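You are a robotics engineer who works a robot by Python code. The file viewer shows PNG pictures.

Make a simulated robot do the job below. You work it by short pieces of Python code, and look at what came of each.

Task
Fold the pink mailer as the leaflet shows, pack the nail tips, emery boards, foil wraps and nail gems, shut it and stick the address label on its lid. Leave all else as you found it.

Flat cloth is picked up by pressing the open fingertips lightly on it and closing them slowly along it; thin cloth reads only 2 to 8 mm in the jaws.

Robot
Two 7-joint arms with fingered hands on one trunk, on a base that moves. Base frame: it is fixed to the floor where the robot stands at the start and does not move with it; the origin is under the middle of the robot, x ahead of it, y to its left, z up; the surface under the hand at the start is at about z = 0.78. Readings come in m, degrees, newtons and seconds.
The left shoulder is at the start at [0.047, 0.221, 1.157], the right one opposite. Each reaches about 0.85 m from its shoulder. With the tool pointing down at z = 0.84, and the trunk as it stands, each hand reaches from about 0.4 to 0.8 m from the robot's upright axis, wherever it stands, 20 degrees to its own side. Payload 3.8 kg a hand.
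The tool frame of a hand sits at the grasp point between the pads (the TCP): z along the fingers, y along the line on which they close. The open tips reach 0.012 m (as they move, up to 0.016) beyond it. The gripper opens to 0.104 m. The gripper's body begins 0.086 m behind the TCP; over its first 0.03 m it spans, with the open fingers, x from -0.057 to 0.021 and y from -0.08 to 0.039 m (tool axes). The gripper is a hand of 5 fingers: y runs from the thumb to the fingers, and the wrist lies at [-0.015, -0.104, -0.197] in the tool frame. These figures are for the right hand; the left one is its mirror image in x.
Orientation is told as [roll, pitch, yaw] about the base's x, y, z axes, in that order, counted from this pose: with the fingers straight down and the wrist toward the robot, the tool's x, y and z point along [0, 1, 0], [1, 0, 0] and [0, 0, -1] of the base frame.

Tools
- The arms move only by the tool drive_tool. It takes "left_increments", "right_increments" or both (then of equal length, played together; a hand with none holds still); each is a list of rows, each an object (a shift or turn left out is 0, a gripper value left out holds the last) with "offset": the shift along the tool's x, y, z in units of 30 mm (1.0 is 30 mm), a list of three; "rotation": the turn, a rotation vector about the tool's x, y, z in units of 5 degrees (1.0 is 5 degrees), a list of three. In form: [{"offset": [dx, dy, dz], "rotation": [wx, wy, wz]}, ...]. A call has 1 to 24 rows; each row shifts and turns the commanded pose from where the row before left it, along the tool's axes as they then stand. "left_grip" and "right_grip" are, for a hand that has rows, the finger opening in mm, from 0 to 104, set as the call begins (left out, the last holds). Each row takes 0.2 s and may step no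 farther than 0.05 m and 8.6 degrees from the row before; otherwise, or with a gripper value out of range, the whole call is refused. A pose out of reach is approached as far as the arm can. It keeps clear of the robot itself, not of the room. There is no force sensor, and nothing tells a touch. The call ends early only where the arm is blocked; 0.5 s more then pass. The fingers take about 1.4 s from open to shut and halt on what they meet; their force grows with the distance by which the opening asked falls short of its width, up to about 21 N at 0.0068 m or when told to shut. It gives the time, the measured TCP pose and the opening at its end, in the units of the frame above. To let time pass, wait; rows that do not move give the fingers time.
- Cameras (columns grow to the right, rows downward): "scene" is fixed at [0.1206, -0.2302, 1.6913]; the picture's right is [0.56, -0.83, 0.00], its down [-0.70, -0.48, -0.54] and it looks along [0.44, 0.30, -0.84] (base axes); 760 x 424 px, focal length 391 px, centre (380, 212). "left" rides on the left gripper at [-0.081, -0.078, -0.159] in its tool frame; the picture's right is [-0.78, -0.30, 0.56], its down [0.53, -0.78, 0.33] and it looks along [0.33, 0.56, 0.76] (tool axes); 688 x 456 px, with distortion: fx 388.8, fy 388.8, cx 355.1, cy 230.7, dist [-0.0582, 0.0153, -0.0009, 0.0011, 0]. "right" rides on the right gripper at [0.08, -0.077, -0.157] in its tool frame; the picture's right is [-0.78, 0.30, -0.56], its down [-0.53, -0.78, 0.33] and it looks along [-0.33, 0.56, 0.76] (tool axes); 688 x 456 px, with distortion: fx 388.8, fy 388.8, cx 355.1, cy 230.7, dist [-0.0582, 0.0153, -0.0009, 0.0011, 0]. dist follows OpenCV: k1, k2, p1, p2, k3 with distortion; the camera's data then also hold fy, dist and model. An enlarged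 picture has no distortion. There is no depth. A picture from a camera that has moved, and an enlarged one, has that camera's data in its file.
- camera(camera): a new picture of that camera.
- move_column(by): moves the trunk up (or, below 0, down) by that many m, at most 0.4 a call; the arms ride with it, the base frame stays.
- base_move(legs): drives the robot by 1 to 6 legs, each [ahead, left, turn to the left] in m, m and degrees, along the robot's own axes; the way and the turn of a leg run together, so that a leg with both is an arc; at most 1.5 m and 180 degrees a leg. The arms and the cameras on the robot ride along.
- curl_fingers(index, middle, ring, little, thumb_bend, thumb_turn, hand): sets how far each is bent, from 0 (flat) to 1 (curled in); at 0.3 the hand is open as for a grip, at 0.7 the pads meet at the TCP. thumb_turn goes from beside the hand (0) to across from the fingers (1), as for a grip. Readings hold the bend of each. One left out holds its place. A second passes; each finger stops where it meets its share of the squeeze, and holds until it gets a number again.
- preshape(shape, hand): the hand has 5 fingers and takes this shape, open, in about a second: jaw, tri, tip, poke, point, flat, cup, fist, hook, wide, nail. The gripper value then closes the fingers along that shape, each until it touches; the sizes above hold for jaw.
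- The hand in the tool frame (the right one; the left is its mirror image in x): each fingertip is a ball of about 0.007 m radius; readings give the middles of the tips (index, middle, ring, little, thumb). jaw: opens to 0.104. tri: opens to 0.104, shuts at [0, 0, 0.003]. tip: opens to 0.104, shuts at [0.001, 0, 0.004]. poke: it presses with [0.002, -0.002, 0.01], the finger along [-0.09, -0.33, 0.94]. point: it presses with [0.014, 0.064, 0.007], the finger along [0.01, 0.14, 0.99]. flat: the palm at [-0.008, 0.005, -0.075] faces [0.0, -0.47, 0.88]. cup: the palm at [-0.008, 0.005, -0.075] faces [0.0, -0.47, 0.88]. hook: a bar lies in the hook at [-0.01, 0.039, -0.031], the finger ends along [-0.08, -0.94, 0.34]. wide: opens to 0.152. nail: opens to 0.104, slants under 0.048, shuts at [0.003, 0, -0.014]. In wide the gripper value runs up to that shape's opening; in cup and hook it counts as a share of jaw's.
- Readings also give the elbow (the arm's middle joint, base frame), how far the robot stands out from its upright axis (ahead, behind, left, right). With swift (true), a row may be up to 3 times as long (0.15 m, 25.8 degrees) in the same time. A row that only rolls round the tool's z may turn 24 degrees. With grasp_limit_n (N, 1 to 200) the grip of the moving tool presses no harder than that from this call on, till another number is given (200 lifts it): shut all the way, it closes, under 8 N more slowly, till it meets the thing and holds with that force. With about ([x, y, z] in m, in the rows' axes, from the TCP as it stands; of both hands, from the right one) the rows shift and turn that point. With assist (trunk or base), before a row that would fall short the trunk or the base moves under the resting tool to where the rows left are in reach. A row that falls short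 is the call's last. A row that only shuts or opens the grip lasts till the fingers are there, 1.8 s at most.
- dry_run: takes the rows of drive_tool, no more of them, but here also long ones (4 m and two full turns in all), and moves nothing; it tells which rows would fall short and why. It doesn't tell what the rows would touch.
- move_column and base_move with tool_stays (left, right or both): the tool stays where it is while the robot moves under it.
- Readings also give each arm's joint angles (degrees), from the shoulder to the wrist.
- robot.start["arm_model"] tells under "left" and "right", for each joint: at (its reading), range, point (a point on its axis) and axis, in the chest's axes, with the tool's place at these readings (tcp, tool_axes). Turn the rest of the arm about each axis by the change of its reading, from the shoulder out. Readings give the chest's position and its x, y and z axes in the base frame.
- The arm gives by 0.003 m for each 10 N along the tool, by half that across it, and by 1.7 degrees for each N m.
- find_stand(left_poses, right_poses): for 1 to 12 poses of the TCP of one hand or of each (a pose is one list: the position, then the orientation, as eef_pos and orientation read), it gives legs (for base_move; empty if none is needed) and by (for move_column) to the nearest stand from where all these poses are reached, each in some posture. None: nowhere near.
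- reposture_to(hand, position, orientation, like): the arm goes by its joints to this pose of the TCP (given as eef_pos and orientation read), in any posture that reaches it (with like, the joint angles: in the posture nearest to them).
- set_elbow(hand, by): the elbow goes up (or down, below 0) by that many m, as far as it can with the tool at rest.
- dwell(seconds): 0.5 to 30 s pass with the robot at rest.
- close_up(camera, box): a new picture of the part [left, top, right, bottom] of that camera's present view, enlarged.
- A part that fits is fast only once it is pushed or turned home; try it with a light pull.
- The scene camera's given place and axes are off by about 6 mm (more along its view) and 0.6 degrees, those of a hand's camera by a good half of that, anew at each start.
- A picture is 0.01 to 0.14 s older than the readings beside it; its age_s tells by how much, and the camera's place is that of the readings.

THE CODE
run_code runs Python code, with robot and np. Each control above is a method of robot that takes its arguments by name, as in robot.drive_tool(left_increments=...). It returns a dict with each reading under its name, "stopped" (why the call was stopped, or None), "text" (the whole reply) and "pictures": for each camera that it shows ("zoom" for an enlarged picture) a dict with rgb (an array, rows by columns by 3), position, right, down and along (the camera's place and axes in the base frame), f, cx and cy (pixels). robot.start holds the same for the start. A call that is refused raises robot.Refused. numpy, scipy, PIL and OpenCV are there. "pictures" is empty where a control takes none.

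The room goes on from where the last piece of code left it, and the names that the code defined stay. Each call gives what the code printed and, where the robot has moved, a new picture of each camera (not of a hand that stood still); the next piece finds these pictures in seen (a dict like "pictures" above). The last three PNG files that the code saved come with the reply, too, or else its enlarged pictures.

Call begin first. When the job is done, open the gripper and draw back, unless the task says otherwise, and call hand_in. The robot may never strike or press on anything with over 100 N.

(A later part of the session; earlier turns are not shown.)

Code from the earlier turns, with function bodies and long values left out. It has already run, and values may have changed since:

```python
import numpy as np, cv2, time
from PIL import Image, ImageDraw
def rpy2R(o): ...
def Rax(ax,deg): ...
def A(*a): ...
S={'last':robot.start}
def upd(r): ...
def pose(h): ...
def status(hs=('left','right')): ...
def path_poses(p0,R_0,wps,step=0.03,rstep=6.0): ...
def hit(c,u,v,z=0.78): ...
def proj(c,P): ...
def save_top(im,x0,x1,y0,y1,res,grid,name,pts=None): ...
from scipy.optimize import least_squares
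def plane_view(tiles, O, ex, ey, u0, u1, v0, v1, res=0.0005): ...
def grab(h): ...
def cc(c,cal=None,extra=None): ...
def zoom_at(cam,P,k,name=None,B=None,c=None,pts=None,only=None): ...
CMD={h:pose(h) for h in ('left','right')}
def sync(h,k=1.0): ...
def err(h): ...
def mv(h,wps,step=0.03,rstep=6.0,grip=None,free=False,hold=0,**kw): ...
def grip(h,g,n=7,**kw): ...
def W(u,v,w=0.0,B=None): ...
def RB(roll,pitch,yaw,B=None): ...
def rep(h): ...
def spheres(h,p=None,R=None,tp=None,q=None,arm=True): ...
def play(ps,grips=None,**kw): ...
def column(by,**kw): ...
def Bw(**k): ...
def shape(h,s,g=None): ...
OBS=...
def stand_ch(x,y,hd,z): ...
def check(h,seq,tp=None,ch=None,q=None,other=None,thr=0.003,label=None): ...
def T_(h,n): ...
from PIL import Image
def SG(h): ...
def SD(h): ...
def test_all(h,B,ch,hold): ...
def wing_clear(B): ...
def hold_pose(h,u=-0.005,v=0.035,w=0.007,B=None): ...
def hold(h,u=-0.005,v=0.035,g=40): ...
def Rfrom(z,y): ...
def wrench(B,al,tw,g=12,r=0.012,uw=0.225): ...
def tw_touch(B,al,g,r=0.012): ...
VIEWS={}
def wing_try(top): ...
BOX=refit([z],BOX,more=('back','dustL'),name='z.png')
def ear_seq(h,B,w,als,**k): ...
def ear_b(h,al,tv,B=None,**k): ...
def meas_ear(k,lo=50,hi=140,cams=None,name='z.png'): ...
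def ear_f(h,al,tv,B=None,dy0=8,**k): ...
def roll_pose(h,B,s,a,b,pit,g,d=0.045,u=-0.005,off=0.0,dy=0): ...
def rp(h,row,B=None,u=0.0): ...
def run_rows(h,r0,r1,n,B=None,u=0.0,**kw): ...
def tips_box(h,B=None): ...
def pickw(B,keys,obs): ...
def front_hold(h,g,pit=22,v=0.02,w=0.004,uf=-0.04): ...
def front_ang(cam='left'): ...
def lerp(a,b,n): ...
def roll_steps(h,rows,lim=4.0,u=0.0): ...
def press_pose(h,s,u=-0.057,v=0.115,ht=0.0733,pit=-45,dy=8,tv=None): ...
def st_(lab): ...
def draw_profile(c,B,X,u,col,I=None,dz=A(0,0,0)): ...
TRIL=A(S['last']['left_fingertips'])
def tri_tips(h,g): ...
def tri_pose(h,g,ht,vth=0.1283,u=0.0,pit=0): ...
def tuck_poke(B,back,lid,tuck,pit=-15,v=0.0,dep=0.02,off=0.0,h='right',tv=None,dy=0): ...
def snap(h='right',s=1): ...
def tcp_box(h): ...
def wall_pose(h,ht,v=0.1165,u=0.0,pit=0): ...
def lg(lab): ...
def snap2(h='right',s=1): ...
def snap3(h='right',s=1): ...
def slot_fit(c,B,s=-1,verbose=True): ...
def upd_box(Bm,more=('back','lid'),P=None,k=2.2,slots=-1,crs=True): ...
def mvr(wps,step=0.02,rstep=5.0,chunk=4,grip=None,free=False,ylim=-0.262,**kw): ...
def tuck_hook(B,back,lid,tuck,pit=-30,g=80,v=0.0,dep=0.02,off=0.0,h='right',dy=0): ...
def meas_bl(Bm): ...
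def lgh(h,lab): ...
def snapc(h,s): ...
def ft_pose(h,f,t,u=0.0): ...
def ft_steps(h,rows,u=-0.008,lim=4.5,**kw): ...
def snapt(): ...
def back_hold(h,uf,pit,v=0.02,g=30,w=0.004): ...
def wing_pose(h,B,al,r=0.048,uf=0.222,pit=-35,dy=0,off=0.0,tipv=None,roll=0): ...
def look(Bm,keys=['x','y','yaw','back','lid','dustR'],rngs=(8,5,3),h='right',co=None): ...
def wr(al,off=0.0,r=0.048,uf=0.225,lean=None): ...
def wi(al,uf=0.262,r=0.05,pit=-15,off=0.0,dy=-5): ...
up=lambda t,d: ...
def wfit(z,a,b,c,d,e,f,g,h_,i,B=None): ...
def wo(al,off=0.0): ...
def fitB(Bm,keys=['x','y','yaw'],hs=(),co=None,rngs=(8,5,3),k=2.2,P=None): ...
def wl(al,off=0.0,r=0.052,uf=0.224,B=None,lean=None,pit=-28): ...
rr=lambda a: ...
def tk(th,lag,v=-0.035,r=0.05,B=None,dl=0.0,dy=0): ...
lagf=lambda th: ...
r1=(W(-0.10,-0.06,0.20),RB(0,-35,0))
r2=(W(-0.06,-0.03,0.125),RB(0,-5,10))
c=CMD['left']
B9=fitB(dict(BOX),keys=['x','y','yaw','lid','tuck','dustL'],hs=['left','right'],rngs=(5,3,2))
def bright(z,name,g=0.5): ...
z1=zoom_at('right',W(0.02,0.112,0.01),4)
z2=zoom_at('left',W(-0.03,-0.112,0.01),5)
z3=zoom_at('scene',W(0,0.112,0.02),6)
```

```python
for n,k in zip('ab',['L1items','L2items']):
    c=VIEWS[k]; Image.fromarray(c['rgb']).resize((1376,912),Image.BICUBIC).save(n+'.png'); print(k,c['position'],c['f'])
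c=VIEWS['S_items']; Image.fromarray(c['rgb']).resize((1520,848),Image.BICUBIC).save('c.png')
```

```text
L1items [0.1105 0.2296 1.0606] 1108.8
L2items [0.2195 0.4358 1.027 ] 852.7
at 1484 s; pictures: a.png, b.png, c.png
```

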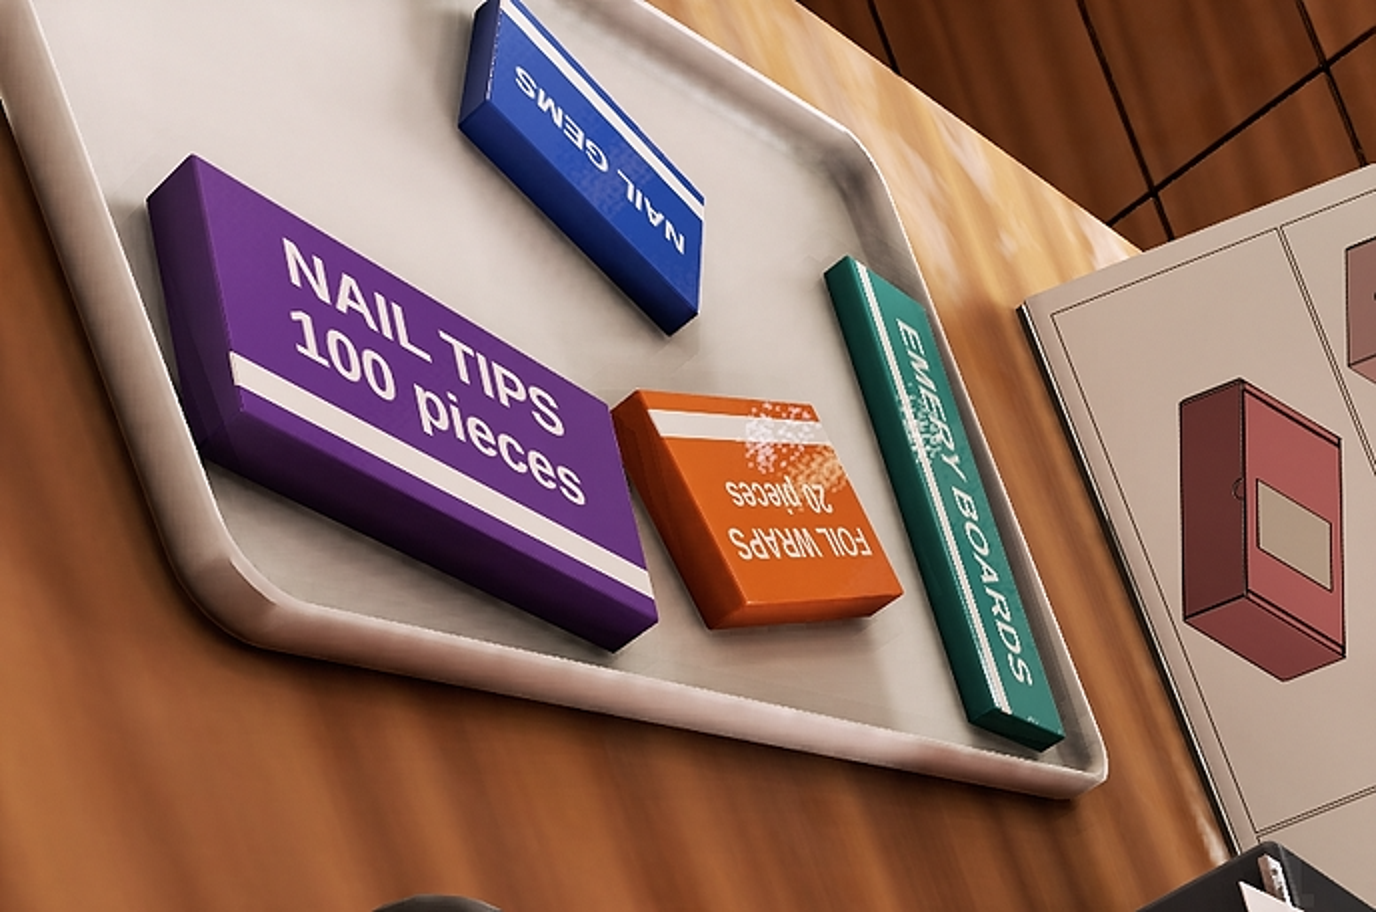

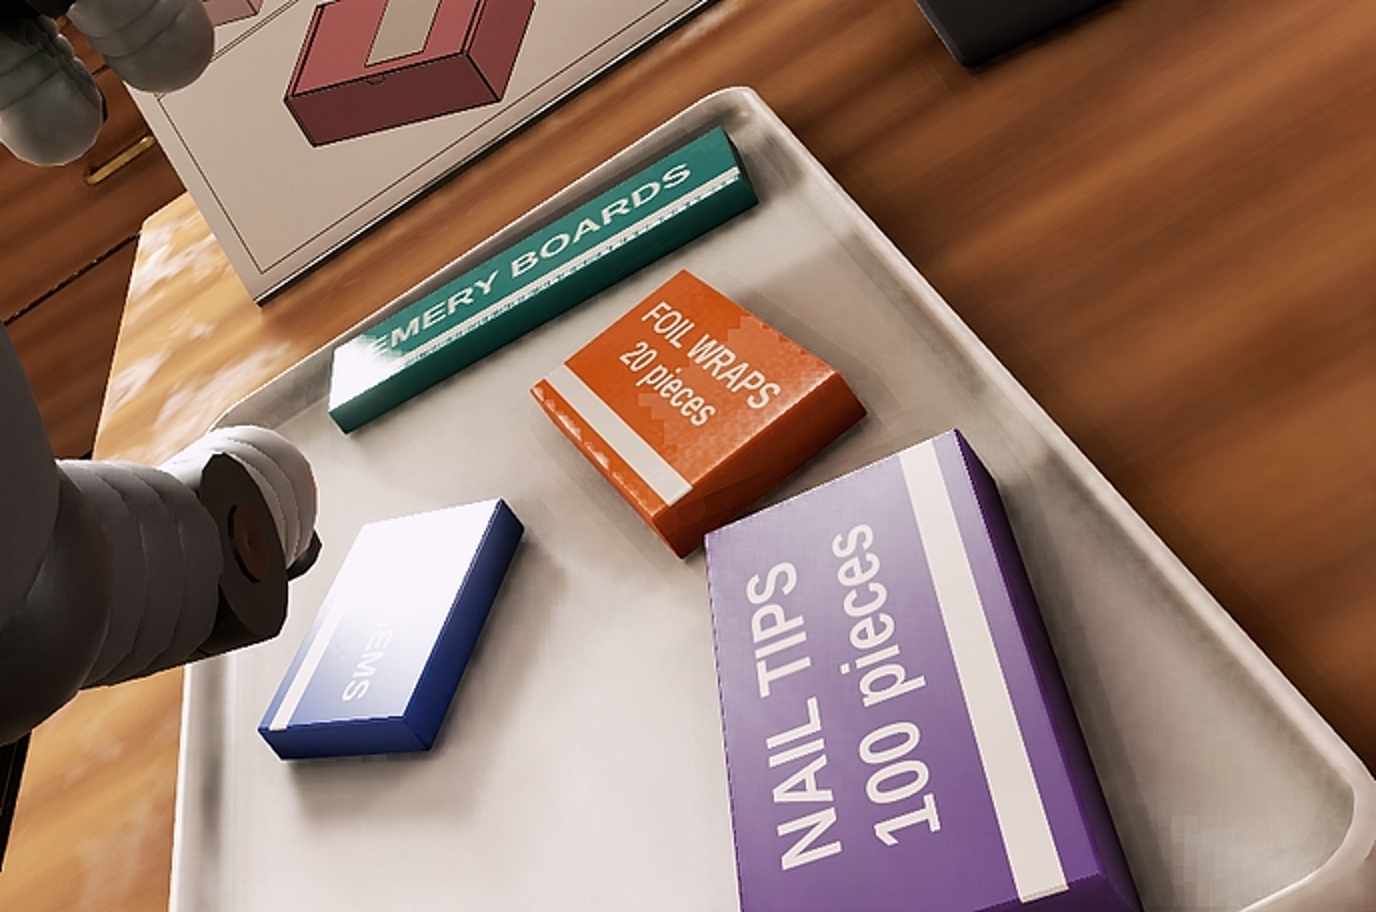

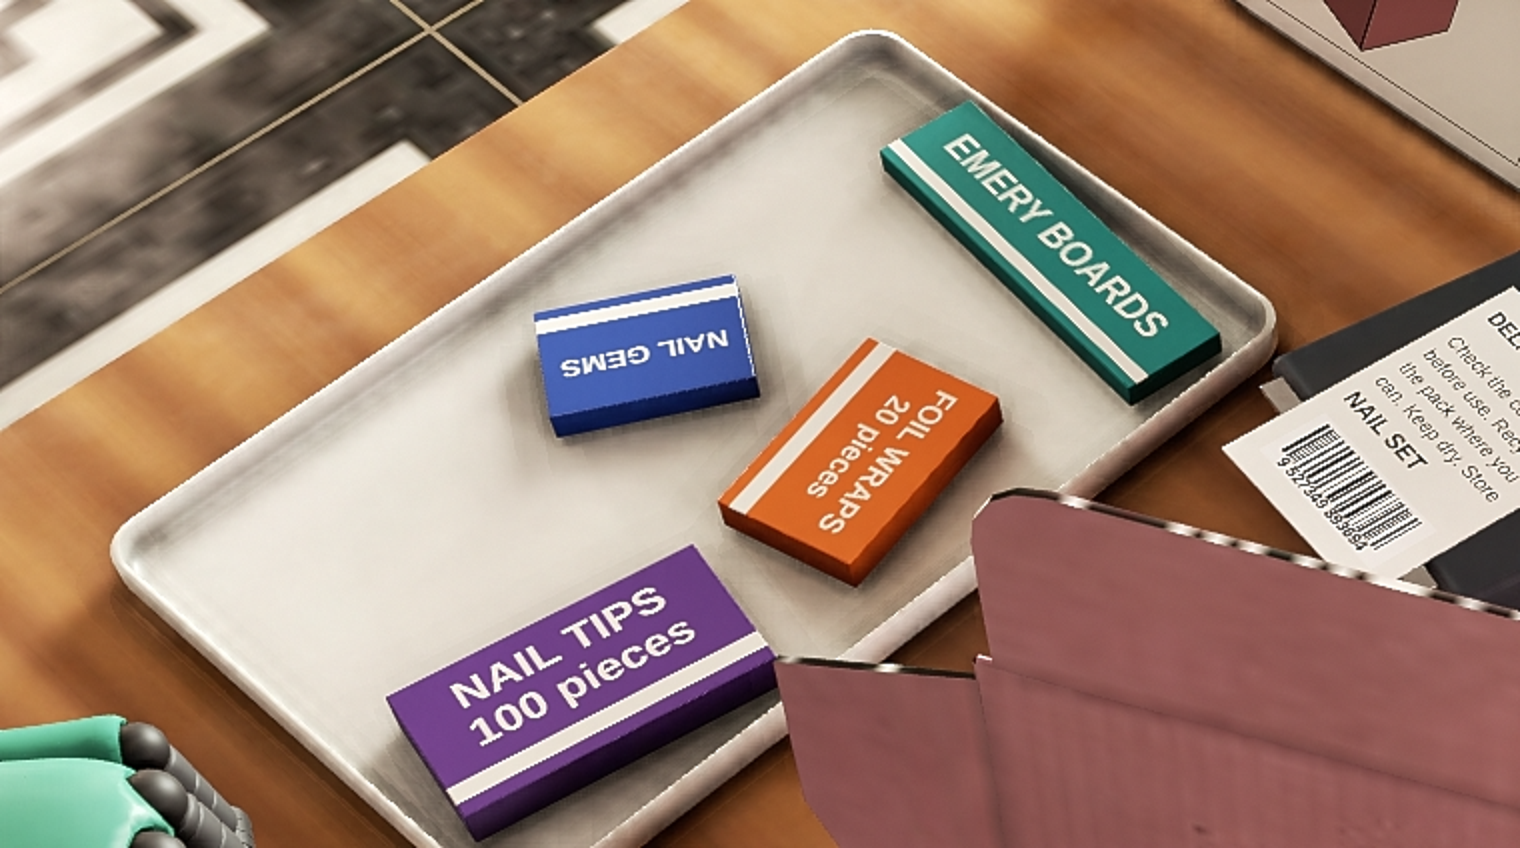

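```python
VS,V1,V2=VIEWS['S_items'],VIEWS['L1items'],VIEWS['L2items']
def item_pt(I,sa,sb,top):
    return A(I['x'],I['y'],I['z0']+(I['h'] if top else 0))+Rax('z',I['yaw'])@A(sa*I['L']/2,sb*I['W']/2,0)
def fit_item(I,obs,keys=('x','y','yaw','L','W','z0','h'),k=2):
    x0=A([I[k_] for k_ in keys])
    def res(x):
        J=dict(I); J.update(zip(keys,x))
        return np.concatenate([proj(cc(c),item_pt(J,*s))[0]-A(p)/k for c,s,p in obs])
    s=least_squares(res,x0,x_scale='jac',loss='soft_l1'); J=dict(I); J.update(zip(keys,map(float,s.x)))
    print({k_:round(J[k_],4) for k_ in keys},'rms',np.sqrt((s.fun**2).mean()).round(2),'max',np.abs(s.fun).max().round(1)); return J
O={}
O['tips']=[(VS,(-1,1,1),(387,698)),(VS,(1,1,1),(694,545)),(VS,(1,-1,1),(775,657)),(VS,(-1,-1,1),(462,814)),(VS,(-1,-1,0),(478,840)),
(V1,(-1,1,1),(193,155)),(V1,(1,1,1),(610,405)),(V1,(1,-1,1),(657,620)),(V1,(-1,-1,1),(243,412)),(V1,(-1,1,0),(148,203)),(V1,(1,-1,0),(614,652)),
(V2,(1,1,1),(705,534)),(V2,(1,-1,1),(956,429)),(V2,(-1,-1,1),(1103,876)),(V2,(1,-1,0),(997,485))]
O['foil']=[(VS,(-1,1,1),(720,502)),(VS,(1,1,1),(870,339)),(VS,(1,-1,1),(998,395)),(VS,(-1,-1,1),(853,566)),(VS,(-1,-1,0),(856,586)),(VS,(1,-1,0),(1002,420)),(VS,(-1,1,0),(724,522)),
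(V1,(-1,1,1),(638,391)),(V1,(1,1,1),(811,404)),(V1,(1,-1,1),(902,594)),(V1,(-1,-1,1),(747,602)),(V1,(-1,-1,0),(712,628)),(V1,(-1,1,0),(611,412)),(V1,(1,-1,0),(871,616)),
(V2,(1,1,1),(531,390)),(V2,(1,-1,1),(684,270)),(V2,(-1,-1,1),(836,373)),(V2,(-1,1,1),(654,516)),(V2,(-1,1,0),(683,558)),(V2,(-1,-1,0),(866,412))]
O['gems']=[(VS,(-1,1,1),(534,313)),(VS,(1,1,1),(735,275)),(VS,(1,-1,1),(754,375)),(VS,(-1,-1,1),(551,416)),(VS,(-1,-1,0),(557,437)),(VS,(1,-1,0),(759,396)),
(V1,(1,1,1),(704,200)),(V1,(1,-1,1),(698,312)),(V1,(-1,-1,1),(488,97)),(V1,(-1,-1,0),(459,127)),(V1,(1,-1,0),(668,336)),
(V2,(1,1,1),(364,524)),(V2,(1,-1,1),(501,499)),(V2,(-1,-1,1),(404,716)),(V2,(-1,1,1),(259,729)),(V2,(-1,1,0),(281,759)),(V2,(-1,-1,0),(430,750)),(V2,(1,-1,0),(524,529))]
O['emery']=[(VS,(1,1,1),(880,152)),(VS,(1,-1,1),(967,101)),(VS,(-1,-1,1),(1219,334)),(VS,(-1,1,1),(1131,388)),(VS,(-1,1,0),(1133,405)),(VS,(-1,-1,0),(1222,351)),
(V1,(1,1,1),(848,256)),(V1,(1,-1,1),(921,304)),(V1,(-1,-1,1),(1063,737)),(V1,(-1,1,1),(997,708)),(V1,(-1,1,0),(971,722)),(V1,(-1,-1,0),(1041,751)),(V1,(1,1,0),(825,273)),
(V2,(1,1,1),(330,412)),(V2,(1,-1,1),(333,348)),(V2,(-1,-1,1),(722,127)),(V2,(-1,1,1),(743,171)),(V2,(-1,1,0),(758,201)),(V2,(1,1,0),(347,432))]
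IT={'tips':dict(x=0.49,y=0.43,yaw=-20,L=0.11,W=0.06,z0=0.785,h=0.02),'foil':dict(x=0.62,y=0.415,yaw=4,L=0.085,W=0.055,z0=0.785,h=0.02),
'gems':dict(x=0.615,y=0.505,yaw=-40,L=0.068,W=0.048,z0=0.785,h=0.015),'emery':dict(x=0.735,y=0.425,yaw=75,L=0.148,W=0.04,z0=0.785,h=0.015)}
for n in IT: print(n,end=' '); IT[n]=fit_item(IT[n],O[n])
def tri(obs,k=2):
    x0=hit(cc(obs[0][0]),*(A(obs[0][1])/k),0.8)
    s=least_squares(lambda x: np.concatenate([proj(cc(c),x)[0]-A(p)/k for c,p in obs]),x0); return s.x.round(4), s.fun.round(1)
print('tray far-right corner',tri([(VS,(1272,310)),(V1,(1106,770)),(V2,(745,90))]))
```

```text
tips {'x': 0.5024, 'y': 0.4286, 'yaw': -19.8079, 'L': 0.1092, 'W': 0.0562, 'z0': 0.7835, 'h': 0.0148} rms 2.06 max 5.2
foil {'x': 0.6257, 'y': 0.4201, 'yaw': 4.0336, 'L': 0.0819, 'W': 0.0546, 'z0': 0.7849, 'h': 0.0117} rms 2.15 max 5.2
gems {'x': 0.6206, 'y': 0.514, 'yaw': -40.0495, 'L': 0.0691, 'W': 0.0495, 'z0': 0.7842, 'h': 0.0104} rms 1.78 max 4.4
emery {'x': 0.7355, 'y': 0.4308, 'yaw': 75.2692, 'L': 0.1496, 'W': 0.0376, 'z0': 0.7855, 'h': 0.0091} rms 1.85 max 5.7
tray far-right corner (array([0.7504, 0.3419, 0.7958]), array([ 1.2,  2.8, -0.6, -0.5, -2.3, -1.1]))
at 1484 s; pictures: none, as the robot has not moved
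```

```python
print(OBS)
zs=zoom_at('scene',A(0.60,0.46,0.79),4.0)
im=plane_view([cc(zs)],(0,0,0.797),(1,0,0),(0,1,0),0.40,0.82,0.30,0.62,0.0005)
pts=[item_pt(I,a,b,1) for I in IT.values() for a in (-1,1) for b in (-1,1)]
save_top(im,0.40,0.82,0.30,0.62,0.0005,0.02,'a.png',pts=pts)
```

```text
{'tray': ([(0.415, 0.37), (0.75, 0.325), (0.78, 0.55), (0.445, 0.595)], 0.812), 'disp': ([(0.645, 0.185), (0.75, 0.14), (0.795, 0.25), (0.69, 0.295), (0.65, 0.28)], 0.858), 'leaflet': ([(0.825, 0.1), (1.0, 0.08), (1.05, 0.5), (0.875, 0.53)], 1.1)}
at 1484 s; pictures: a.png
```

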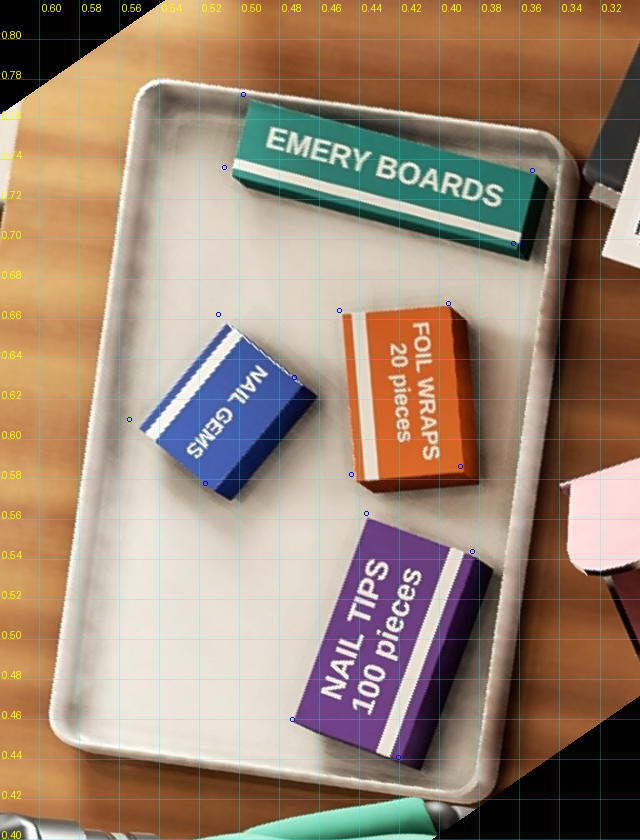

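```python
print(TRIL)
ZTR=0.7843
def pk(n,yaw,dz=0.0,I=None):
    I=I or IT[n]; return (A(I['x'],I['y'],ZTR+0.0115+dz),rpy2R([0,0.5,yaw]))
PK={'emery':-14.7,'tips':-109.8,'foil':4.0,'gems':-40.0}
PL={'emery':(0.018,0.028,0),'tips':(-0.016,0.035,0),'foil':(-0.008,-0.066,0),'gems':(-0.012,0.035,0.015)}
WD={'emery':38,'tips':56,'foil':82,'gems':69}
def pl(n,dz=0.0,B=None):
    u,v,w=PL[n]; return (W(u,v,w+0.0115+dz,B),RB(0,0.5,0,B))
for st in [(-0.065,0.40,-10,1.12),(-0.08,0.30,-10,1.12),(-0.10,0.22,-10,1.205),(-0.12,0.12,0,1.205)]:
    ch=stand_ch(*st); print('==',st)
    for n in PK:
        q0=A(40,30,-40,70,100,-70,-80) if n=='tips' else A(40,15,-45,70,10,-65,30)
        check('left',[('pick '+n,pk(n,PK[n]),None)],tp=tri_tips('left',WD[n]+10),ch=ch,q=q0)
    for n in PK: check('left',[('place '+n,pl(n),BOX)],tp=tri_tips('left',WD[n]+4),ch=ch,q=A(35,10,-50,95,-10,-95,70),thr=0.008)
```

```text
[[-0.0081  0.0342  0.0036]
 [ 0.0094  0.0353  0.0049]
 [ 0.0244 -0.0066 -0.0546]
 [ 0.0364 -0.0073 -0.0622]
 [-0.0003 -0.0354  0.0034]]
== (-0.065, 0.4, -10, 1.12)
pick emery [ 84.   1. -38.  11.  35. -45.   2.] UNREACH 0.006 1.5 elb [0.31 0.54 1.06]  ['table:middle3 3', 'TRAY:thumb2 -10'] 
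pick tips [ 63.  30. -47.  71.  88. -86. -72.]  elb [0.27 0.69 0.97]  ['table:middle3 3', 'TRAY:thumb2 -9'] 
pick foil [ 55.  13. -34.  73.   9. -78.  42.]  elb [0.26 0.62 0.93]  ['table:middle3 3', 'TRAY:index2 -8'] 
pick gems [ 52.  29. -25.  74.  50. -69. -17.]  elb [0.25 0.7  0.94]  ['table:middle3 3', 'TRAY:thumb2 -8'] 
place emery [ 82. -22. -90.  50.  37. -90. 104.] UNREACH 0.010 3.2 elb [0.25 0.43 1.03]  ['table:middle3 2'] ['base:middle3(in) -1', 'back:middle1(in) 1']
place tips [ 80. -22. -90.  56.  36. -95. 108.] UNREACH 0.010 3.1 elb [0.25 0.43 1.03]  ['table:middle3 2'] ['base:middle3(in) -1', 'front:thumb2(in) 5']
place foil [ 82. -22. -90.  51.  36. -78. 107.] UNREACH 0.056 16.6 elb [0.25 0.43 1.03]  ['table:middle3 2'] ['base:middle3(in) -1', 'front:thumb2(in) 6']
place gems [ 83. -22. -90.  56.  38. -95. 107.] UNREACH 0.009 2.8 elb [0.25 0.43 1.04]  [] ['front:thumb2(in) 5']
== (-0.08, 0.3, -10, 1.12)
pick emery [ 84.  10. -31.  11.  40. -46. -11.] UNREACH 0.006 1.6 elb [0.31 0.49 1.06]  ['table:middle3 3', 'TRAY:thumb2 -10'] 
pick tips [ 61.  39. -43.  68.  92. -91. -82.]  elb [0.24 0.64 0.98]  ['table:middle3 3', 'TRAY:thumb2 -9'] 
pick foil [ 52.  24. -29.  76.  17. -75.  34.]  elb [0.24 0.57 0.93]  ['table:middle3 3', 'TRAY:index2 -8'] 
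pick gems [ 52.  34. -17.  66.  56. -71. -32.]  elb [0.23 0.63 0.95]  ['table:middle3 3', 'TRAY:thumb2 -8'] 
place emery [  50.  -15.  -52.   74.  -14. -103.   77.]  elb [0.19 0.38 0.91]  ['table:middle3 2'] ['base:middle3(in) -1', 'back:middle1(in) 1']
place tips [  52.  -12.  -61.   79.   -6. -108.   84.]  elb [0.2  0.39 0.91]  ['table:middle3 2'] ['base:middle3(in) -1', 'front:thumb2(in) 5']
place foil [ 83. -22. -90.  47.  37. -87. 102.] UNREACH 0.011 3.5 elb [0.24 0.33 1.04]  ['table:middle3 2'] ['base:middle3(in) -1', 'front:thumb2(in) 6']
place gems [  50.  -14.  -56.   79.  -11. -109.   80.]  elb [0.19 0.38 0.91]  [] ['front:thumb2(in) 5']
== (-0.1, 0.22, -10, 1.205)
pick emery [ 70.  15. -27.  11.  44. -30. -21.] UNREACH 0.050 9.6 elb [0.25 0.44 1.1 ]  ['table:middle3 3', 'TRAY:thumb2 -10'] 
pick tips [  66.   27.  -49.   22.   90.  -90. -114.]  elb [0.24 0.5  1.09]  ['table:middle3 3', 'TRAY:thumb2 -9'] 
pick foil [ 51.  24. -31.  50.  23. -54.  25.]  elb [0.2  0.5  1.03]  ['table:middle3 3', 'TRAY:index2 -8'] 
pick gems [ 67.  25.  -7.  11.  52. -56. -68.] UNREACH 0.006 1.6 elb [0.24 0.5  1.1 ]  ['table:middle3 3', 'TRAY:thumb2 -8'] 
place emery [ 39.  -3. -51.  74. -11. -90.  77.]  elb [0.14 0.36 0.97]  ['table:middle3 2'] ['base:middle3(in) -1', 'back:middle1(in) 1']
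place tips [ 36.  -2. -53.  80. -13. -94.  78.]  elb [0.13 0.37 0.96]  ['table:middle3 2'] ['base:middle3(in) -1', 'front:thumb2(in) 5']
place foil [ 53. -22. -54.  40. -10. -81.  84.]  elb [0.15 0.26 1.04]  ['table:middle3 2'] ['base:middle3(in) -1', 'front:thumb2(in) 6']
place gems [ 37.  -2. -52.  82. -12. -96.  77.]  elb [0.13 0.37 0.96]  [] ['front:thumb2(in) 5']
== (-0.12, 0.12, 0, 1.205)
pick emery [ 70.  11. -28.  11.  47. -25. -30.] UNREACH 0.098 16.6 elb [0.19 0.38 1.1 ]  ['table:middle3 3', 'TRAY:thumb2 -10'] 
pick tips [  73.   19.  -48.   11.   83.  -86. -125.] UNREACH 0.031 9.8 elb [0.19 0.42 1.11]  ['table:middle3 3', 'TRAY:thumb2 -9'] 
pick foil [ 70.  11. -31.  11.  34. -35.  -1.] UNREACH 0.015 3.2 elb [0.19 0.38 1.1 ]  ['table:middle3 3', 'TRAY:index2 -8'] 
pick gems [ 69.  22. -23.  11.  67. -47. -73.] UNREACH 0.050 12.4 elb [0.18 0.44 1.11]  ['table:middle3 3', 'TRAY:thumb2 -8'] 
place emery [ 39.   2. -51.  78.  -7. -85.  68.]  elb [0.1  0.33 0.97]  ['table:middle3 2'] ['base:middle3(in) -1', 'back:middle1(in) 1']
place tips [ 35.   3. -53.  85.  -8. -89.  70.]  elb [0.08 0.33 0.96]  ['table:middle3 2'] ['base:middle3(in) -1', 'front:thumb2(in) 5']
place foil [ 47. -16. -53.  54. -10. -80.  74.]  elb [0.11 0.24 1.01]  ['table:middle3 2'] ['base:middle3(in) -1', 'front:thumb2(in) 6']
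place gems [ 36.   3. -52.  86.  -8. -90.  69.]  elb [0.08 0.34 0.96]  [] ['front:thumb2(in) 5']
at 1484 s; pictures: none, as the robot has not moved
```

```python
for z in (1.05,1.0):
    st=(-0.07,0.35,-5,z); ch=stand_ch(*st); print('==',st)
    for n in PK:
        q0=A(40,30,-40,70,100,-70,-80) if n=='tips' else A(40,15,-45,70,10,-65,30)
        check('left',[('pick '+n,pk(n,PK[n]),None),('up',pk(n,PK[n],0.10),None)],tp=tri_tips('left',WD[n]+10),ch=ch,q=q0)
    st=(-0.16,0.13,5,z); ch=stand_ch(*st); print('==',st)
    for n in ('emery','foil'): check('left',[('place '+n,pl(n),None),('up',pl(n,0.1),None)],tp=tri_tips('left',WD[n]+4),ch=ch,q=A(35,10,-50,95,-10,-95,70),thr=0.008)
```

```text
== (-0.07, 0.35, -5, 1.05)
pick emery [ 86.   5. -30.  32.  30. -62.   2.]  elb [0.32 0.55 0.97]  ['table:middle3 3', 'TRAY:thumb2 -10'] 
up [ 96.   5. -30.  32.  31. -71.   2.]  elb [0.33 0.55 1.02]  [] 
pick tips [ 72.  32. -44.  78.  91. -95. -68.]  elb [0.27 0.68 0.91]  ['table:middle3 3', 'TRAY:thumb2 -9'] 
up [  81.   31.  -42.   78.   95. -103.  -61.]  elb [0.29 0.67 0.95]  [] 
pick foil [ 63.  14. -32.  82.  13. -88.  36.]  elb [0.27 0.6  0.87]  ['table:middle3 3', 'TRAY:index2 -8'] 
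up [ 74.  12. -29.  82.  16. -99.  33.]  elb [0.3  0.59 0.91]  [] 
pick gems [ 61.  29. -22.  79.  52. -80. -19.]  elb [0.25 0.68 0.88]  ['table:middle3 3', 'TRAY:thumb2 -8'] 
up [ 73.  29. -22.  78.  54. -90. -16.]  elb [0.28 0.67 0.92]  [] 
== (-0.16, 0.13, 5, 1.05)
place emery [  60.   -8.  -47.   86.   -5. -104.   58.]  elb [0.13 0.31 0.85]  ['table:middle3 2'] 
up [  71.  -13.  -42.   85.   -2. -114.   54.]  elb [0.16 0.3  0.9 ]  [] 
place foil [ 69. -22. -53.  63.  -3. -99.  67.]  elb [0.14 0.24 0.9 ]  ['table:middle3 2'] 
up [  84.  -22.  -53.   63.   10. -107.   68.]  elb [0.17 0.25 0.96]  [] 
== (-0.07, 0.35, -5, 1.0)
pick emery [ 87.   9. -30.  48.  29. -74.   6.]  elb [0.34 0.57 0.91]  ['table:middle3 3', 'TRAY:thumb2 -10'] 
up [100.   7. -29.  42.  31. -81.   5.]  elb [0.35 0.56 0.97]  [] 
pick tips [ 77.  34. -41.  85.  94. -99. -61.]  elb [0.3  0.69 0.87]  ['table:middle3 3', 'TRAY:thumb2 -9'] 
up [  88.   31.  -39.   82.   98. -107.  -55.]  elb [0.32 0.67 0.92]  [] 
pick foil [ 69.  14. -30.  89.  14. -97.  35.]  elb [0.3  0.6  0.82]  ['table:elbow -24', 'TRAY:index2 -8'] 
up [  81.   11.  -27.   86.   17. -106.   33.]  elb [0.33 0.58 0.88]  [] 
pick gems [ 67.  31. -20.  86.  53. -87. -15.]  elb [0.28 0.68 0.84]  ['table:middle3 3', 'TRAY:thumb2 -8'] 
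up [ 80.  29. -20.  82.  55. -97. -12.]  elb [0.31 0.67 0.89]  [] 
== (-0.16, 0.13, 5, 1.0)
place emery [  66.  -10.  -45.   91.   -5. -113.   56.]  elb [0.16 0.31 0.81]  ['table:middle3 2'] 
up [  69.  -22.  -32.   91.  -19. -114.   41.] UNREACH 0.013 4.8 elb [0.16 0.25 0.84]  [] 
place foil [  77.  -22.  -52.   69.   -0. -107.   67.]  elb [0.17 0.25 0.86]  ['table:middle3 2'] 
up [  95.  -22.  -52.   65.   16. -113.   69.]  elb [0.2  0.25 0.94]  []
at 1484 s; pictures: none, as the robot has not moved
```

```python
PR=(A(0.34,-0.17,0.90),rpy2R([0,-25,0]))
c=CMD['right']; r1=(W(-0.09,-0.13,0.13),RB(0,-15,-5))
check('right',[(i,p,BOX) for i,p in enumerate(path_poses(*c,[r1,PR],0.05,15))],tp=T_('right',40),thr=0.015)
for st in [(-0.065,0.35,-5,1.07),(-0.12,0.13,0,1.205)]:
    check('right',[(st,PR,None)],tp=T_('right',40),ch=stand_ch(*st),q=A(20,30,-40,120,10,-50,30))
TL=(A(0.36,0.31,0.91),rpy2R([0,-10,-30]))
c=CMD['left']; status()
check('left',[(i,p,BOX) for i,p in enumerate(path_poses(*c,[TL],0.05,10))],tp=T_('left',40),thr=0.015)
for st in [(-0.065,0.35,-5,1.07),(-0.065,0.35,-5,1.2),(-0.12,0.13,0,1.205)]:
    check('left',[(st,TL,None)],tp=T_('left',40),ch=stand_ch(*st),q=A(20,30,-40,120,10,-50,30))
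```

```text
0 [ 47.  39. -50. 105.  52. -58.   5.]  elb [-0.04 -0.21  1.03]  [] []
1 [ 44.  43. -47. 106.  51. -53.   7.]  elb [-0.06 -0.22  1.04]  [] []
2 [ 40.  46. -44. 106.  49. -48.  10.]  elb [-0.08 -0.23  1.04]  [] []
3 [ 31.  52. -38. 110.  42. -41.  18.]  elb [-0.13 -0.24  1.04]  [] []
4 [ 20.  55. -29. 111.  33. -34.  25.]  elb [-0.16 -0.24  1.03]  [] []
(-0.065, 0.35, -5, 1.07) [  5.  30.  53. 123.  65. -79. -22.]  elb [-0.04 -0.04  0.82]  [] 
(-0.12, 0.13, 0, 1.205) [-19.  38.   8. 131.  15. -45.  27.]  elb [-0.15 -0.27  0.98]  [] 
left [0.292, 0.2566, 0.9234] [-0.2, -5.0, -77.3] open 0.0394 jaw J [8.0, 76.2, -18.0, 134.6, 79.0, -48.2, -13.6] elb [0.1282, 0.6709, 1.1226]
right [0.3649, 0.0222, 0.9079] [0.2, -4.8, 29.6] open 0.0399 jaw J [49.9, 34.1, -52.7, 102.8, 54.1, -62.1, 2.7] elb [-0.018, -0.2021, 1.0325]
t 1483.9 stopped None base [-0.1086, 0.2199, -19.9] chest [-0.1123, 0.2229, 1.2045]
0 [  2.  83. -15. 136.  71. -40.   0.]  elb [0.12 0.68 1.15]  [] []
1 [ -1.  89. -15. 137.  59. -34.  19.]  elb [0.13 0.68 1.18]  [] []
2 [ -0.  91. -18. 138.  45. -34.  39.]  elb [0.13 0.68 1.2 ]  [] []
3 [ -0.  91. -19. 139.  34. -39.  55.]  elb [0.13 0.68 1.19]  [] []
4 [ -1.  88. -19. 139.  26. -46.  64.]  elb [0.12 0.68 1.18]  [] []
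(-0.065, 0.35, -5, 1.07) [  48.   15.  -41.  139.   18. -108.   33.]  elb [0.22 0.6  0.84]  [] 
(-0.065, 0.35, -5, 1.2) [ 25.  24. -45. 127.  10. -80.  31.]  elb [0.11 0.66 0.94]  [] 
(-0.12, 0.13, 0, 1.205) [ 20.  56. -26. 122.  48. -55.  13.]  elb [-0.01  0.59  1.04]  []
at 1484 s; pictures: none, as the robot has not moved
```

```python
IT['emery2']=dict(IT['emery'],x=IT['emery']['x']-0.025*0.967,y=IT['emery']['y']+0.025*0.254)
for st in [(-0.1086,0.22,-20,1.10),(-0.1086,0.22,-20,1.205),(-0.12,0.15,-20,1.10),(-0.12,0.15,-20,1.205)]:
    ch=stand_ch(*st); print('==',st)
    for n in PK:
        q0=A(40,30,-40,70,100,-70,-80) if n=='tips' else A(40,15,-45,70,10,-65,30)
        check('left',[('pick '+n,pk(n,PK[n],I=IT['emery2'] if n=='emery' else None),None)],tp=tri_tips('left',WD[n]+10),ch=ch,q=q0)
    for n in ('tips','foil'): check('left',[('place '+n,pl(n),None),('up',pl(n,0.09),None)],tp=tri_tips('left',WD[n]+4),ch=ch,q=A(35,10,-50,95,-10,-95,70),thr=0.008)
```

```text
== (-0.1086, 0.22, -20, 1.1)
pick emery [ 67.  36. -18.  43.  43. -61. -11.]  elb [0.29 0.49 0.98]  ['table:middle3 3', 'TRAY:thumb2 -10'] 
pick tips [ 52.  60. -32.  70. 101. -95. -90.]  elb [0.23 0.59 0.99]  ['table:middle3 3', 'TRAY:thumb2 -9'] 
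pick foil [ 42.  43. -13.  83.  29. -74.  29.]  elb [0.22 0.54 0.92]  ['table:middle3 3', 'TRAY:index2 -8'] 
pick gems [ 44.  47.   2.  62.  62. -76. -42.]  elb [0.23 0.56 0.94]  ['table:middle3 3', 'TRAY:thumb2 -8'] 
place tips [  38.    2.  -40.  105.  -19. -114.   68.]  elb [0.17 0.35 0.84]  ['table:middle3 2'] 
up [  35.  -22.  -25.  108.  -47. -114.   41.]  elb [0.11 0.25 0.86]  [] 
place foil [  54.   -7.  -45.   77.  -12. -107.   76.]  elb [0.21 0.28 0.89]  ['table:middle3 2'] 
up [  57.  -17.  -33.   81.  -25. -114.   63.]  elb [0.2  0.24 0.92]  [] 
== (-0.1086, 0.22, -20, 1.205)
pick emery [ 67.  26. -15.  11.  41. -37. -26.] UNREACH 0.018 4.0 elb [0.28 0.44 1.1 ]  ['table:middle3 3', 'TRAY:thumb2 -10'] 
pick tips [  52.   46.  -41.   44.   95.  -88. -106.]  elb [0.23 0.54 1.07]  ['table:middle3 3', 'TRAY:thumb2 -9'] 
pick foil [ 40.  37. -23.  62.  26. -56.  29.]  elb [0.21 0.52 1.02]  ['table:middle3 3', 'TRAY:index2 -8'] 
pick gems [ 51.  38.  -4.  30.  60. -61. -61.]  elb [0.24 0.52 1.06]  ['table:middle3 3', 'TRAY:thumb2 -8'] 
place tips [ 32.   7. -47.  88. -12. -98.  80.]  elb [0.15 0.38 0.95]  ['table:middle3 2'] 
up [  38.    6.  -44.   97.  -10. -110.   75.]  elb [0.17 0.37 0.97]  [] 
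place foil [ 48. -10. -48.  56. -12. -88.  83.]  elb [0.17 0.28 1.01]  ['table:middle3 2'] 
up [  51.   -9.  -45.   67.  -10. -100.   78.]  elb [0.19 0.28 1.02]  [] 
== (-0.12, 0.15, -20, 1.1)
pick emery [ 80.  36. -15.  18.  44. -55. -30.]  elb [0.3  0.41 1.03]  ['table:middle3 3', 'TRAY:thumb2 -10'] 
pick tips [  56.   61.  -32.   57.  100. -100. -101.]  elb [0.22 0.52 1.  ]  ['table:middle3 3', 'TRAY:thumb2 -9'] 
pick foil [ 40.  48.  -9.  77.  35. -70.  21.]  elb [0.21 0.5  0.93]  ['table:middle3 3', 'TRAY:index2 -8'] 
pick gems [ 56.  49.   1.  42.  62. -77. -57.]  elb [0.24 0.49 0.98]  ['table:middle3 3', 'TRAY:thumb2 -8'] 
place tips [  34.   15.  -36.  116.  -11. -114.   68.]  elb [0.16 0.34 0.84]  ['table:middle3 2'] 
up [  32.  -16.  -19.  119.  -44. -114.   32.]  elb [0.1  0.21 0.84]  [] 
place foil [  48.    3.  -42.   92.  -10. -109.   72.]  elb [0.2  0.27 0.87]  ['table:middle3 2'] 
up [  48.  -14.  -26.   95.  -32. -114.   50.]  elb [0.17 0.19 0.88]  [] 
== (-0.12, 0.15, -20, 1.205)
pick emery [ 66.  31. -11.  11.  45. -36. -35.] UNREACH 0.031 6.7 elb [0.26 0.4  1.1 ]  ['table:middle3 3', 'TRAY:thumb2 -10'] 
pick tips [  65.   40.  -46.   13.   92.  -94. -125.]  elb [0.25 0.43 1.1 ]  ['table:middle3 3', 'TRAY:thumb2 -9'] 
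pick foil [ 41.  41. -21.  55.  34. -52.  19.]  elb [0.2  0.47 1.03]  ['table:middle3 3', 'TRAY:index2 -8'] 
pick gems [ 62.  41.  -3.  11.  61. -58. -75.] UNREACH 0.013 3.5 elb [0.24 0.46 1.11]  ['table:middle3 3', 'TRAY:thumb2 -8'] 
place tips [ 27.  17. -42.  99.  -9. -97.  77.]  elb [0.13 0.37 0.95]  ['table:middle3 2'] 
up [  33.   17.  -39.  108.   -6. -109.   72.]  elb [0.16 0.36 0.96]  [] 
place foil [ 41.   2. -45.  73. -10. -91.  79.]  elb [0.16 0.27 0.98]  ['table:middle3 2'] 
up [  45.    3.  -43.   83.   -8. -103.   73.]  elb [0.18 0.27 0.99]  []
at 1484 s; pictures: none, as the robot has not moved
```

```python
mvr([r1,PR],step=0.025,free=True)
upd(robot.set_elbow(hand='left',by=-0.12)); sync('left'); rep('left')
a1=(A(0.40,0.33,0.93),rpy2R([0,-5,-55])); a2=(A(0.56,0.42,0.90),rpy2R([0,0,-20]))
check('left',[(i,p,BOX) for i,p in enumerate(path_poses(*CMD['left'],[a1,a2],0.06,15))],tp=T_('left',40),thr=0.02)
```

```text
elbow min y -0.2447 [-0.161, -0.2432, 1.0423]
left err mm [0. 0. 0.] deg [ 0.  0. -0.] bend [0.54, 0.55, 0.55, 0.55, 0.55, 1.0] J [-1.7, 48.1, -0.4, 134.7, 68.7, -73.0, -21.7] elb [0.0808, 0.6182, 1.0032]
0 [ -2.  48.   4. 131.  68. -72. -20.]  elb [0.08 0.62 1.01]  [] []
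1 [ -1.  48.   7. 127.  67. -72. -17.]  elb [0.08 0.62 1.01]  [] []
2 [  1.  49.   8. 122.  65. -72. -14.]  elb [0.09 0.62 1.01]  [] []
3 [  5.  49.   6. 116.  60. -71. -10.]  elb [0.1  0.61 1.01]  [] []
4 [ 11.  48.   3. 108.  55. -71.  -5.]  elb [0.12 0.6  1.01]  [] []
5 [ 18.  47.  -0. 100.  50. -71.  -1.]  elb [0.14 0.59 1.01]  [] []
6 [ 26.  45.  -4.  90.  44. -71.   3.]  elb [0.17 0.57 1.01]  [] []
at 1489 s; pictures: scene, right
```

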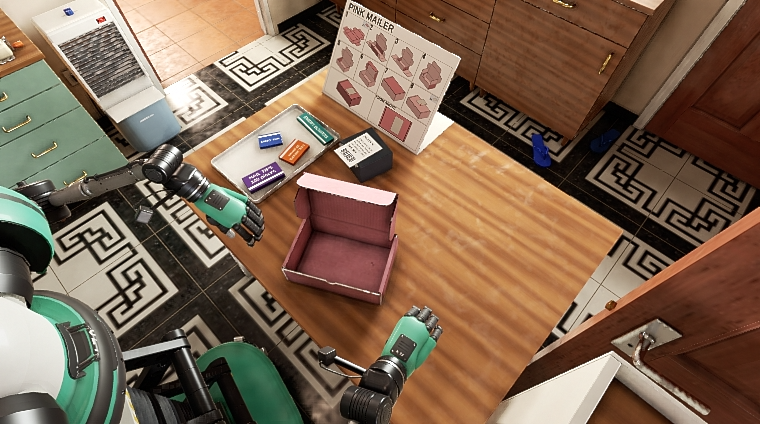

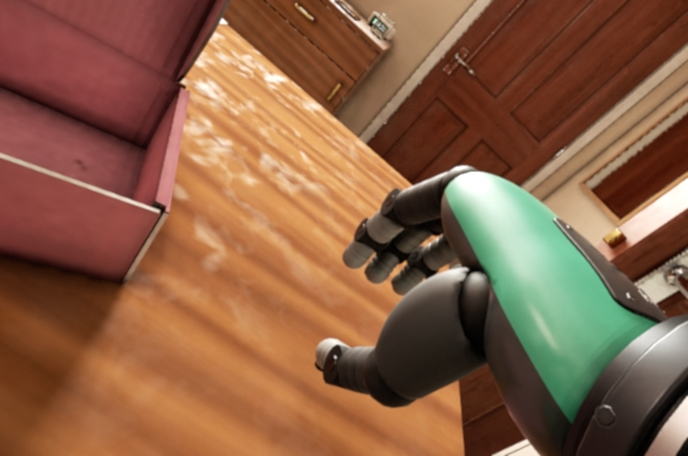

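```python
mv('left',[a1,a2],step=0.03,free=True); shape('left','tri',20)
column(-0.08,tool_stays='both'); status()
e=IT['emery']
tg=(A(e['x']-0.01,e['y'],0.85),rpy2R([0,0.5,-14.7]))
check('left',[('ab',tg,None)],tp=tri_tips('left',20))
mv('left',tg,step=0.025,free=True); rep('left'); print(np.round(S['last']['left_fingertips'],4))
def draw_items(c,name,names=None,up=1.5,ITS=None):
    k=cc(c); I=Image.fromarray(c['rgb']).convert('RGB'); I=I.resize((int(I.width*up),int(I.height*up)),Image.BICUBIC); d=ImageDraw.Draw(I)
    for n,J in (ITS or IT).items():
        if names and n not in names: continue
        for top in (0,1):
            cs=[item_pt(J,a,b,top) for a,b in ((-1,-1),(-1,1),(1,1),(1,-1),(-1,-1))]
            P=np.vstack([np.linspace(p,q,8) for p,q in zip(cs[:-1],cs[1:])])
            if ((P-k['position'])@k['along']).min()<0.03: continue
            d.line([tuple(x*up) for x in proj(k,P)],fill=(255,255,0) if top else (255,0,255))
    I.save(name)
cl=grab('left'); draw_items(cl,'a.png',['emery','foil','gems'],up=2)
```

```text
[-0.0871, 0.2128, 1.1209] None []
left [0.5581, 0.4223, 0.9032] [0.1, 0.2, -20.3] open 0.0205 tri J [32.6, 50.9, 1.2, 99.8, 49.7, -82.7, 6.6] elb [0.1947, 0.5862, 0.9537]
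right [0.3391, -0.1687, 0.901] [0.0, -25.2, 0.4] open 0.0399 jaw J [27.9, 65.3, -24.1, 123.7, 40.1, -41.7, 31.3] elb [-0.154, -0.2764, 0.9948]
t 1497.3 stopped None base [-0.1086, 0.2199, -19.9] chest [-0.0871, 0.2128, 1.1209]
ab [ 75.  32. -15.  33.  36. -62. -16.]  elb [0.3  0.46 1.03]  [] 
left err mm [ 0.1  0.8 -0.7] deg [0.1 0.1 0.2] bend [0.62, 0.63, 0.95, 0.96, 0.62, 1.0] J [75.3, 32.1, -17.3, 32.3, 37.6, -61.7, -14.6] elb [0.3035, 0.4638, 1.0319]
[[-0.0088  0.0171  0.0036]
 [ 0.0092  0.017   0.0045]
 [ 0.0253 -0.0071 -0.0551]
 [ 0.0362 -0.0077 -0.0616]
 [ 0.0004 -0.0182  0.0026]]
at 1500 s; pictures: scene, left, a.png
```

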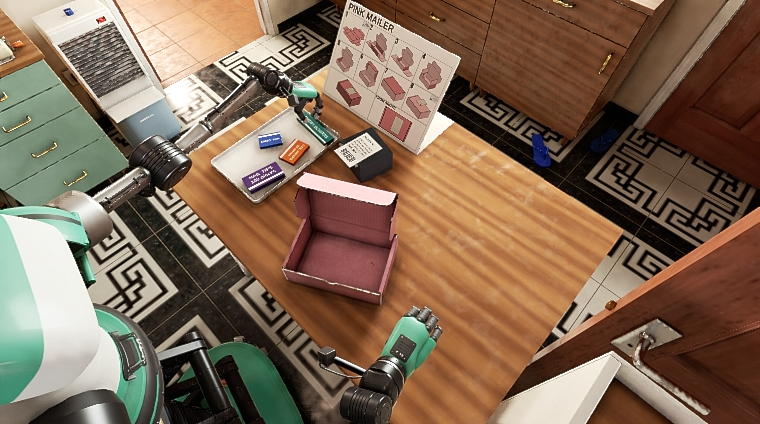

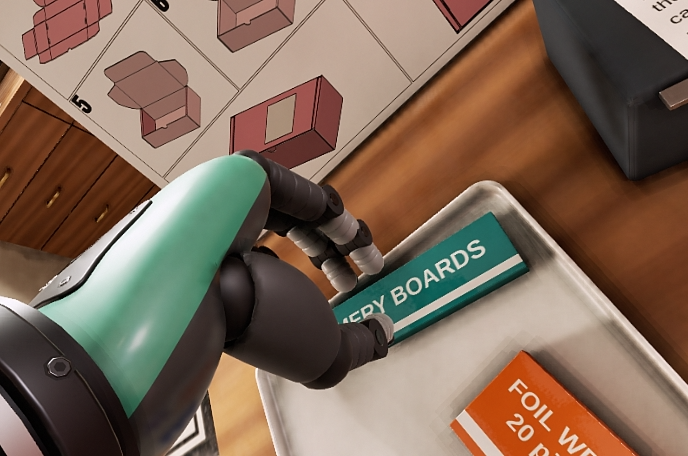

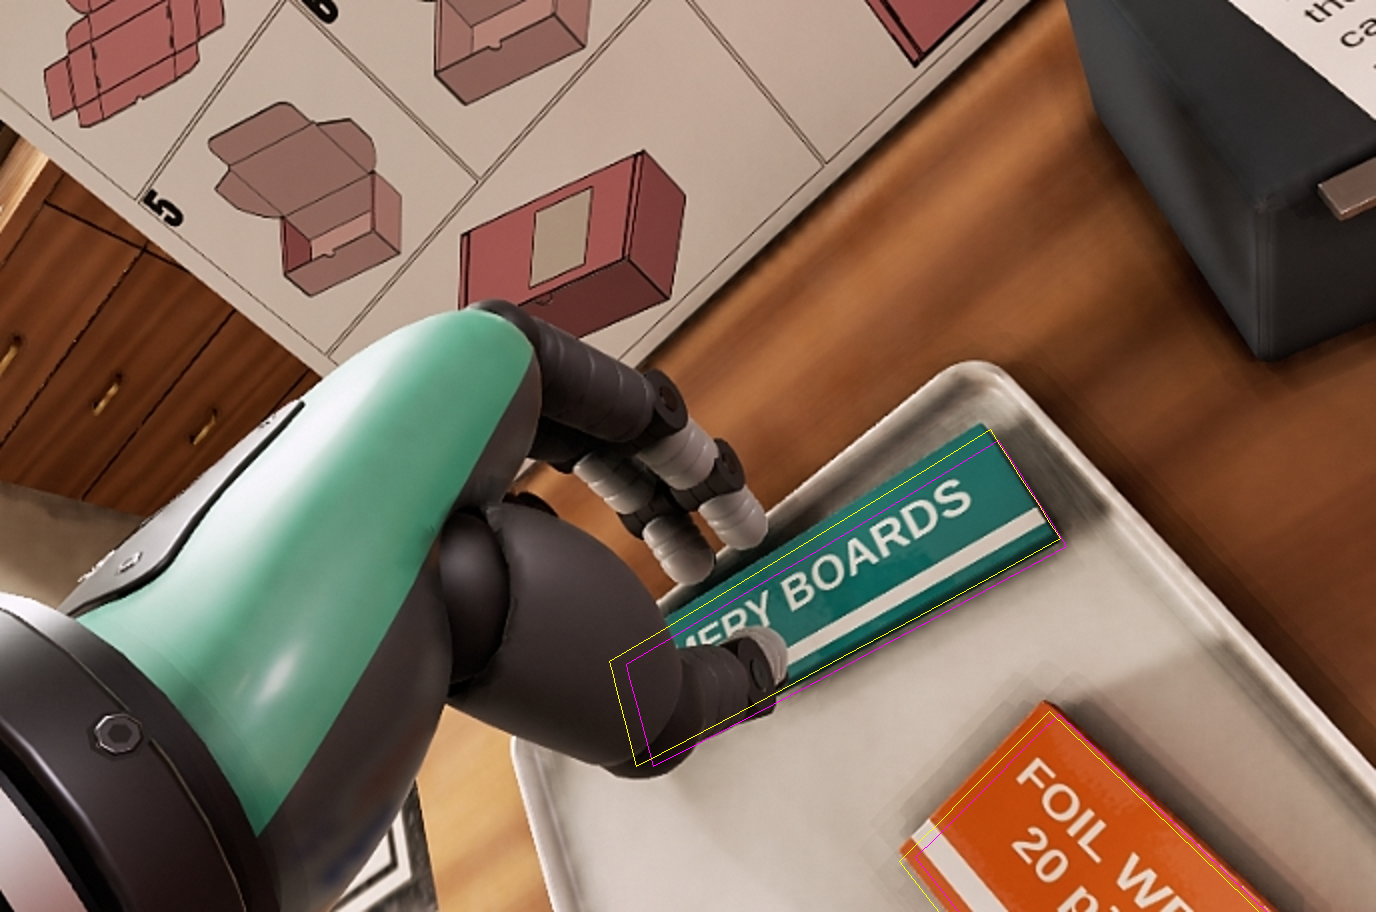

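```python
R=rpy2R([0,0.5,-14.7]); p=A(e['x']+0.002,e['y'],0.815)
mv('left',(p,R),step=0.015,grip=8,free=True,hold=2)
for z in (0.809,0.807,0.805,0.8035):
    mv('left',(A(p[0],p[1],z),R),step=0.003); print(z,pose('left')[0].round(4),err('left')[0].round(1),np.round(A(S['last']['left_fingertips'])[[0,1,4],2],4))
```

```text
NOTE ['left hand out of reach, approached as far as the arm can: row 3 (row 3: the arm is stretched; short by 0.011 m and 0.0 degrees)']
errs {'left': array([-4.4829, -1.7766,  7.9   ])}
Traceback (most recent call last):
  File "code269", line 3, in <module>
    mv('left',(p,R),step=0.015,grip=8,free=True,hold=2)
    ~~^^^^^^^^^^^^^^^^^^^^^^^^^^^^^^^^^^^^^^^^^^^^^^^^^
  File "code27", line 29, in mv
    r=play({h:ps},{h:grip},**kw)
  File "code32", line 20, in play
    raise RuntimeError('stopped: '+str(r['stopped'])+str(ex))
RuntimeError: stopped: None['left hand out of reach, approached as far as the arm can: row 3 (row 3: the arm is stretched; short by 0.011 m and 0.0 degrees)']
at 1501 s; pictures: scene, left
```

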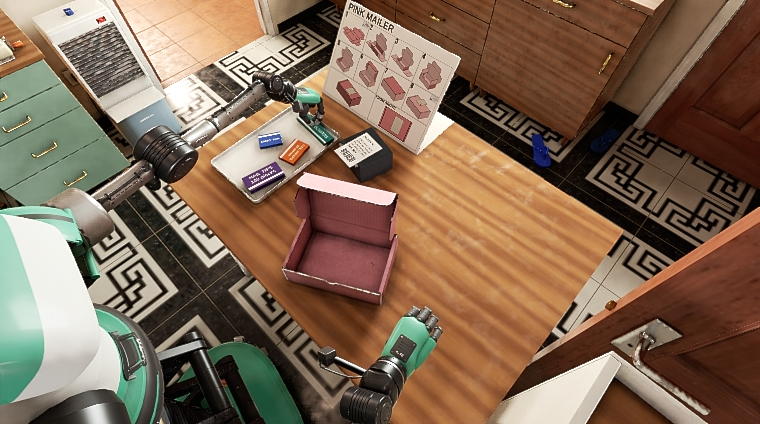

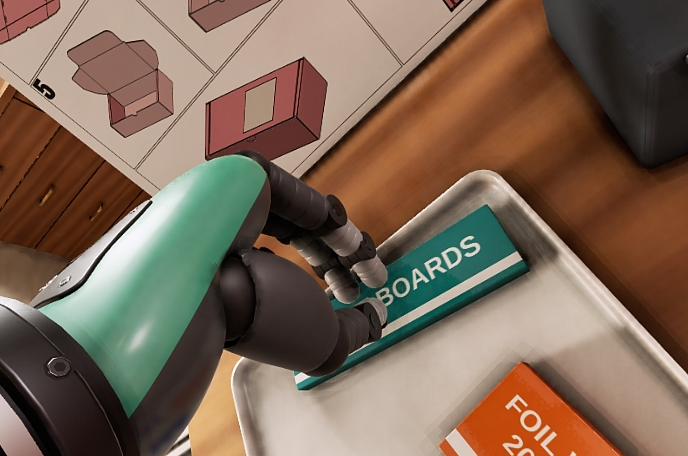

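```python
upd(robot.set_elbow(hand='right',by=-0.05)); sync('right')
column(-0.05,tool_stays='both'); status()
mv('left',(p,R),step=0.01,grip=8,free=True,hold=2)
for z in (0.810,0.808,0.806,0.804):
    mv('left',(A(p[0],p[1],z),R),step=0.003); print(z,pose('left')[0].round(4),err('left')[0].round(1),np.round(A(S['last']['left_fingertips'])[[0,1,4],2],4))
```

```text
[-0.0699, 0.2078, 1.0677] None []
left [0.7341, 0.4305, 0.8252] [0.0, 0.2, -14.3] open 0.0069 tri J [76.1, 35.4, -16.2, 42.7, 38.5, -67.6, -11.1] elb [0.3128, 0.4758, 0.9672]
right [0.3396, -0.1689, 0.9024] [0.1, -25.2, 0.3] open 0.0399 jaw J [27.2, 58.6, -8.2, 129.6, 46.8, -55.2, 23.3] elb [-0.1321, -0.2678, 0.9105]
t 1503.0 stopped None base [-0.1087, 0.22, -19.9] chest [-0.0699, 0.2078, 1.0677]
0.81 [0.7379 0.4317 0.8091] [ 0.4  0.9 -0.9] [0.0037 0.004  0.0029]
0.808 [0.7373 0.4315 0.8085] [-0.2  0.7  0.5] [0.0037 0.004  0.0029]
0.806 [0.7387 0.4322 0.8058] [ 1.2  1.4 -0.2] [0.0037 0.004  0.0029]
0.804 [0.7387 0.432  0.8056] [1.2 1.2 1.6] [0.004  0.004  0.0029]
at 1506 s; pictures: scene, left
```

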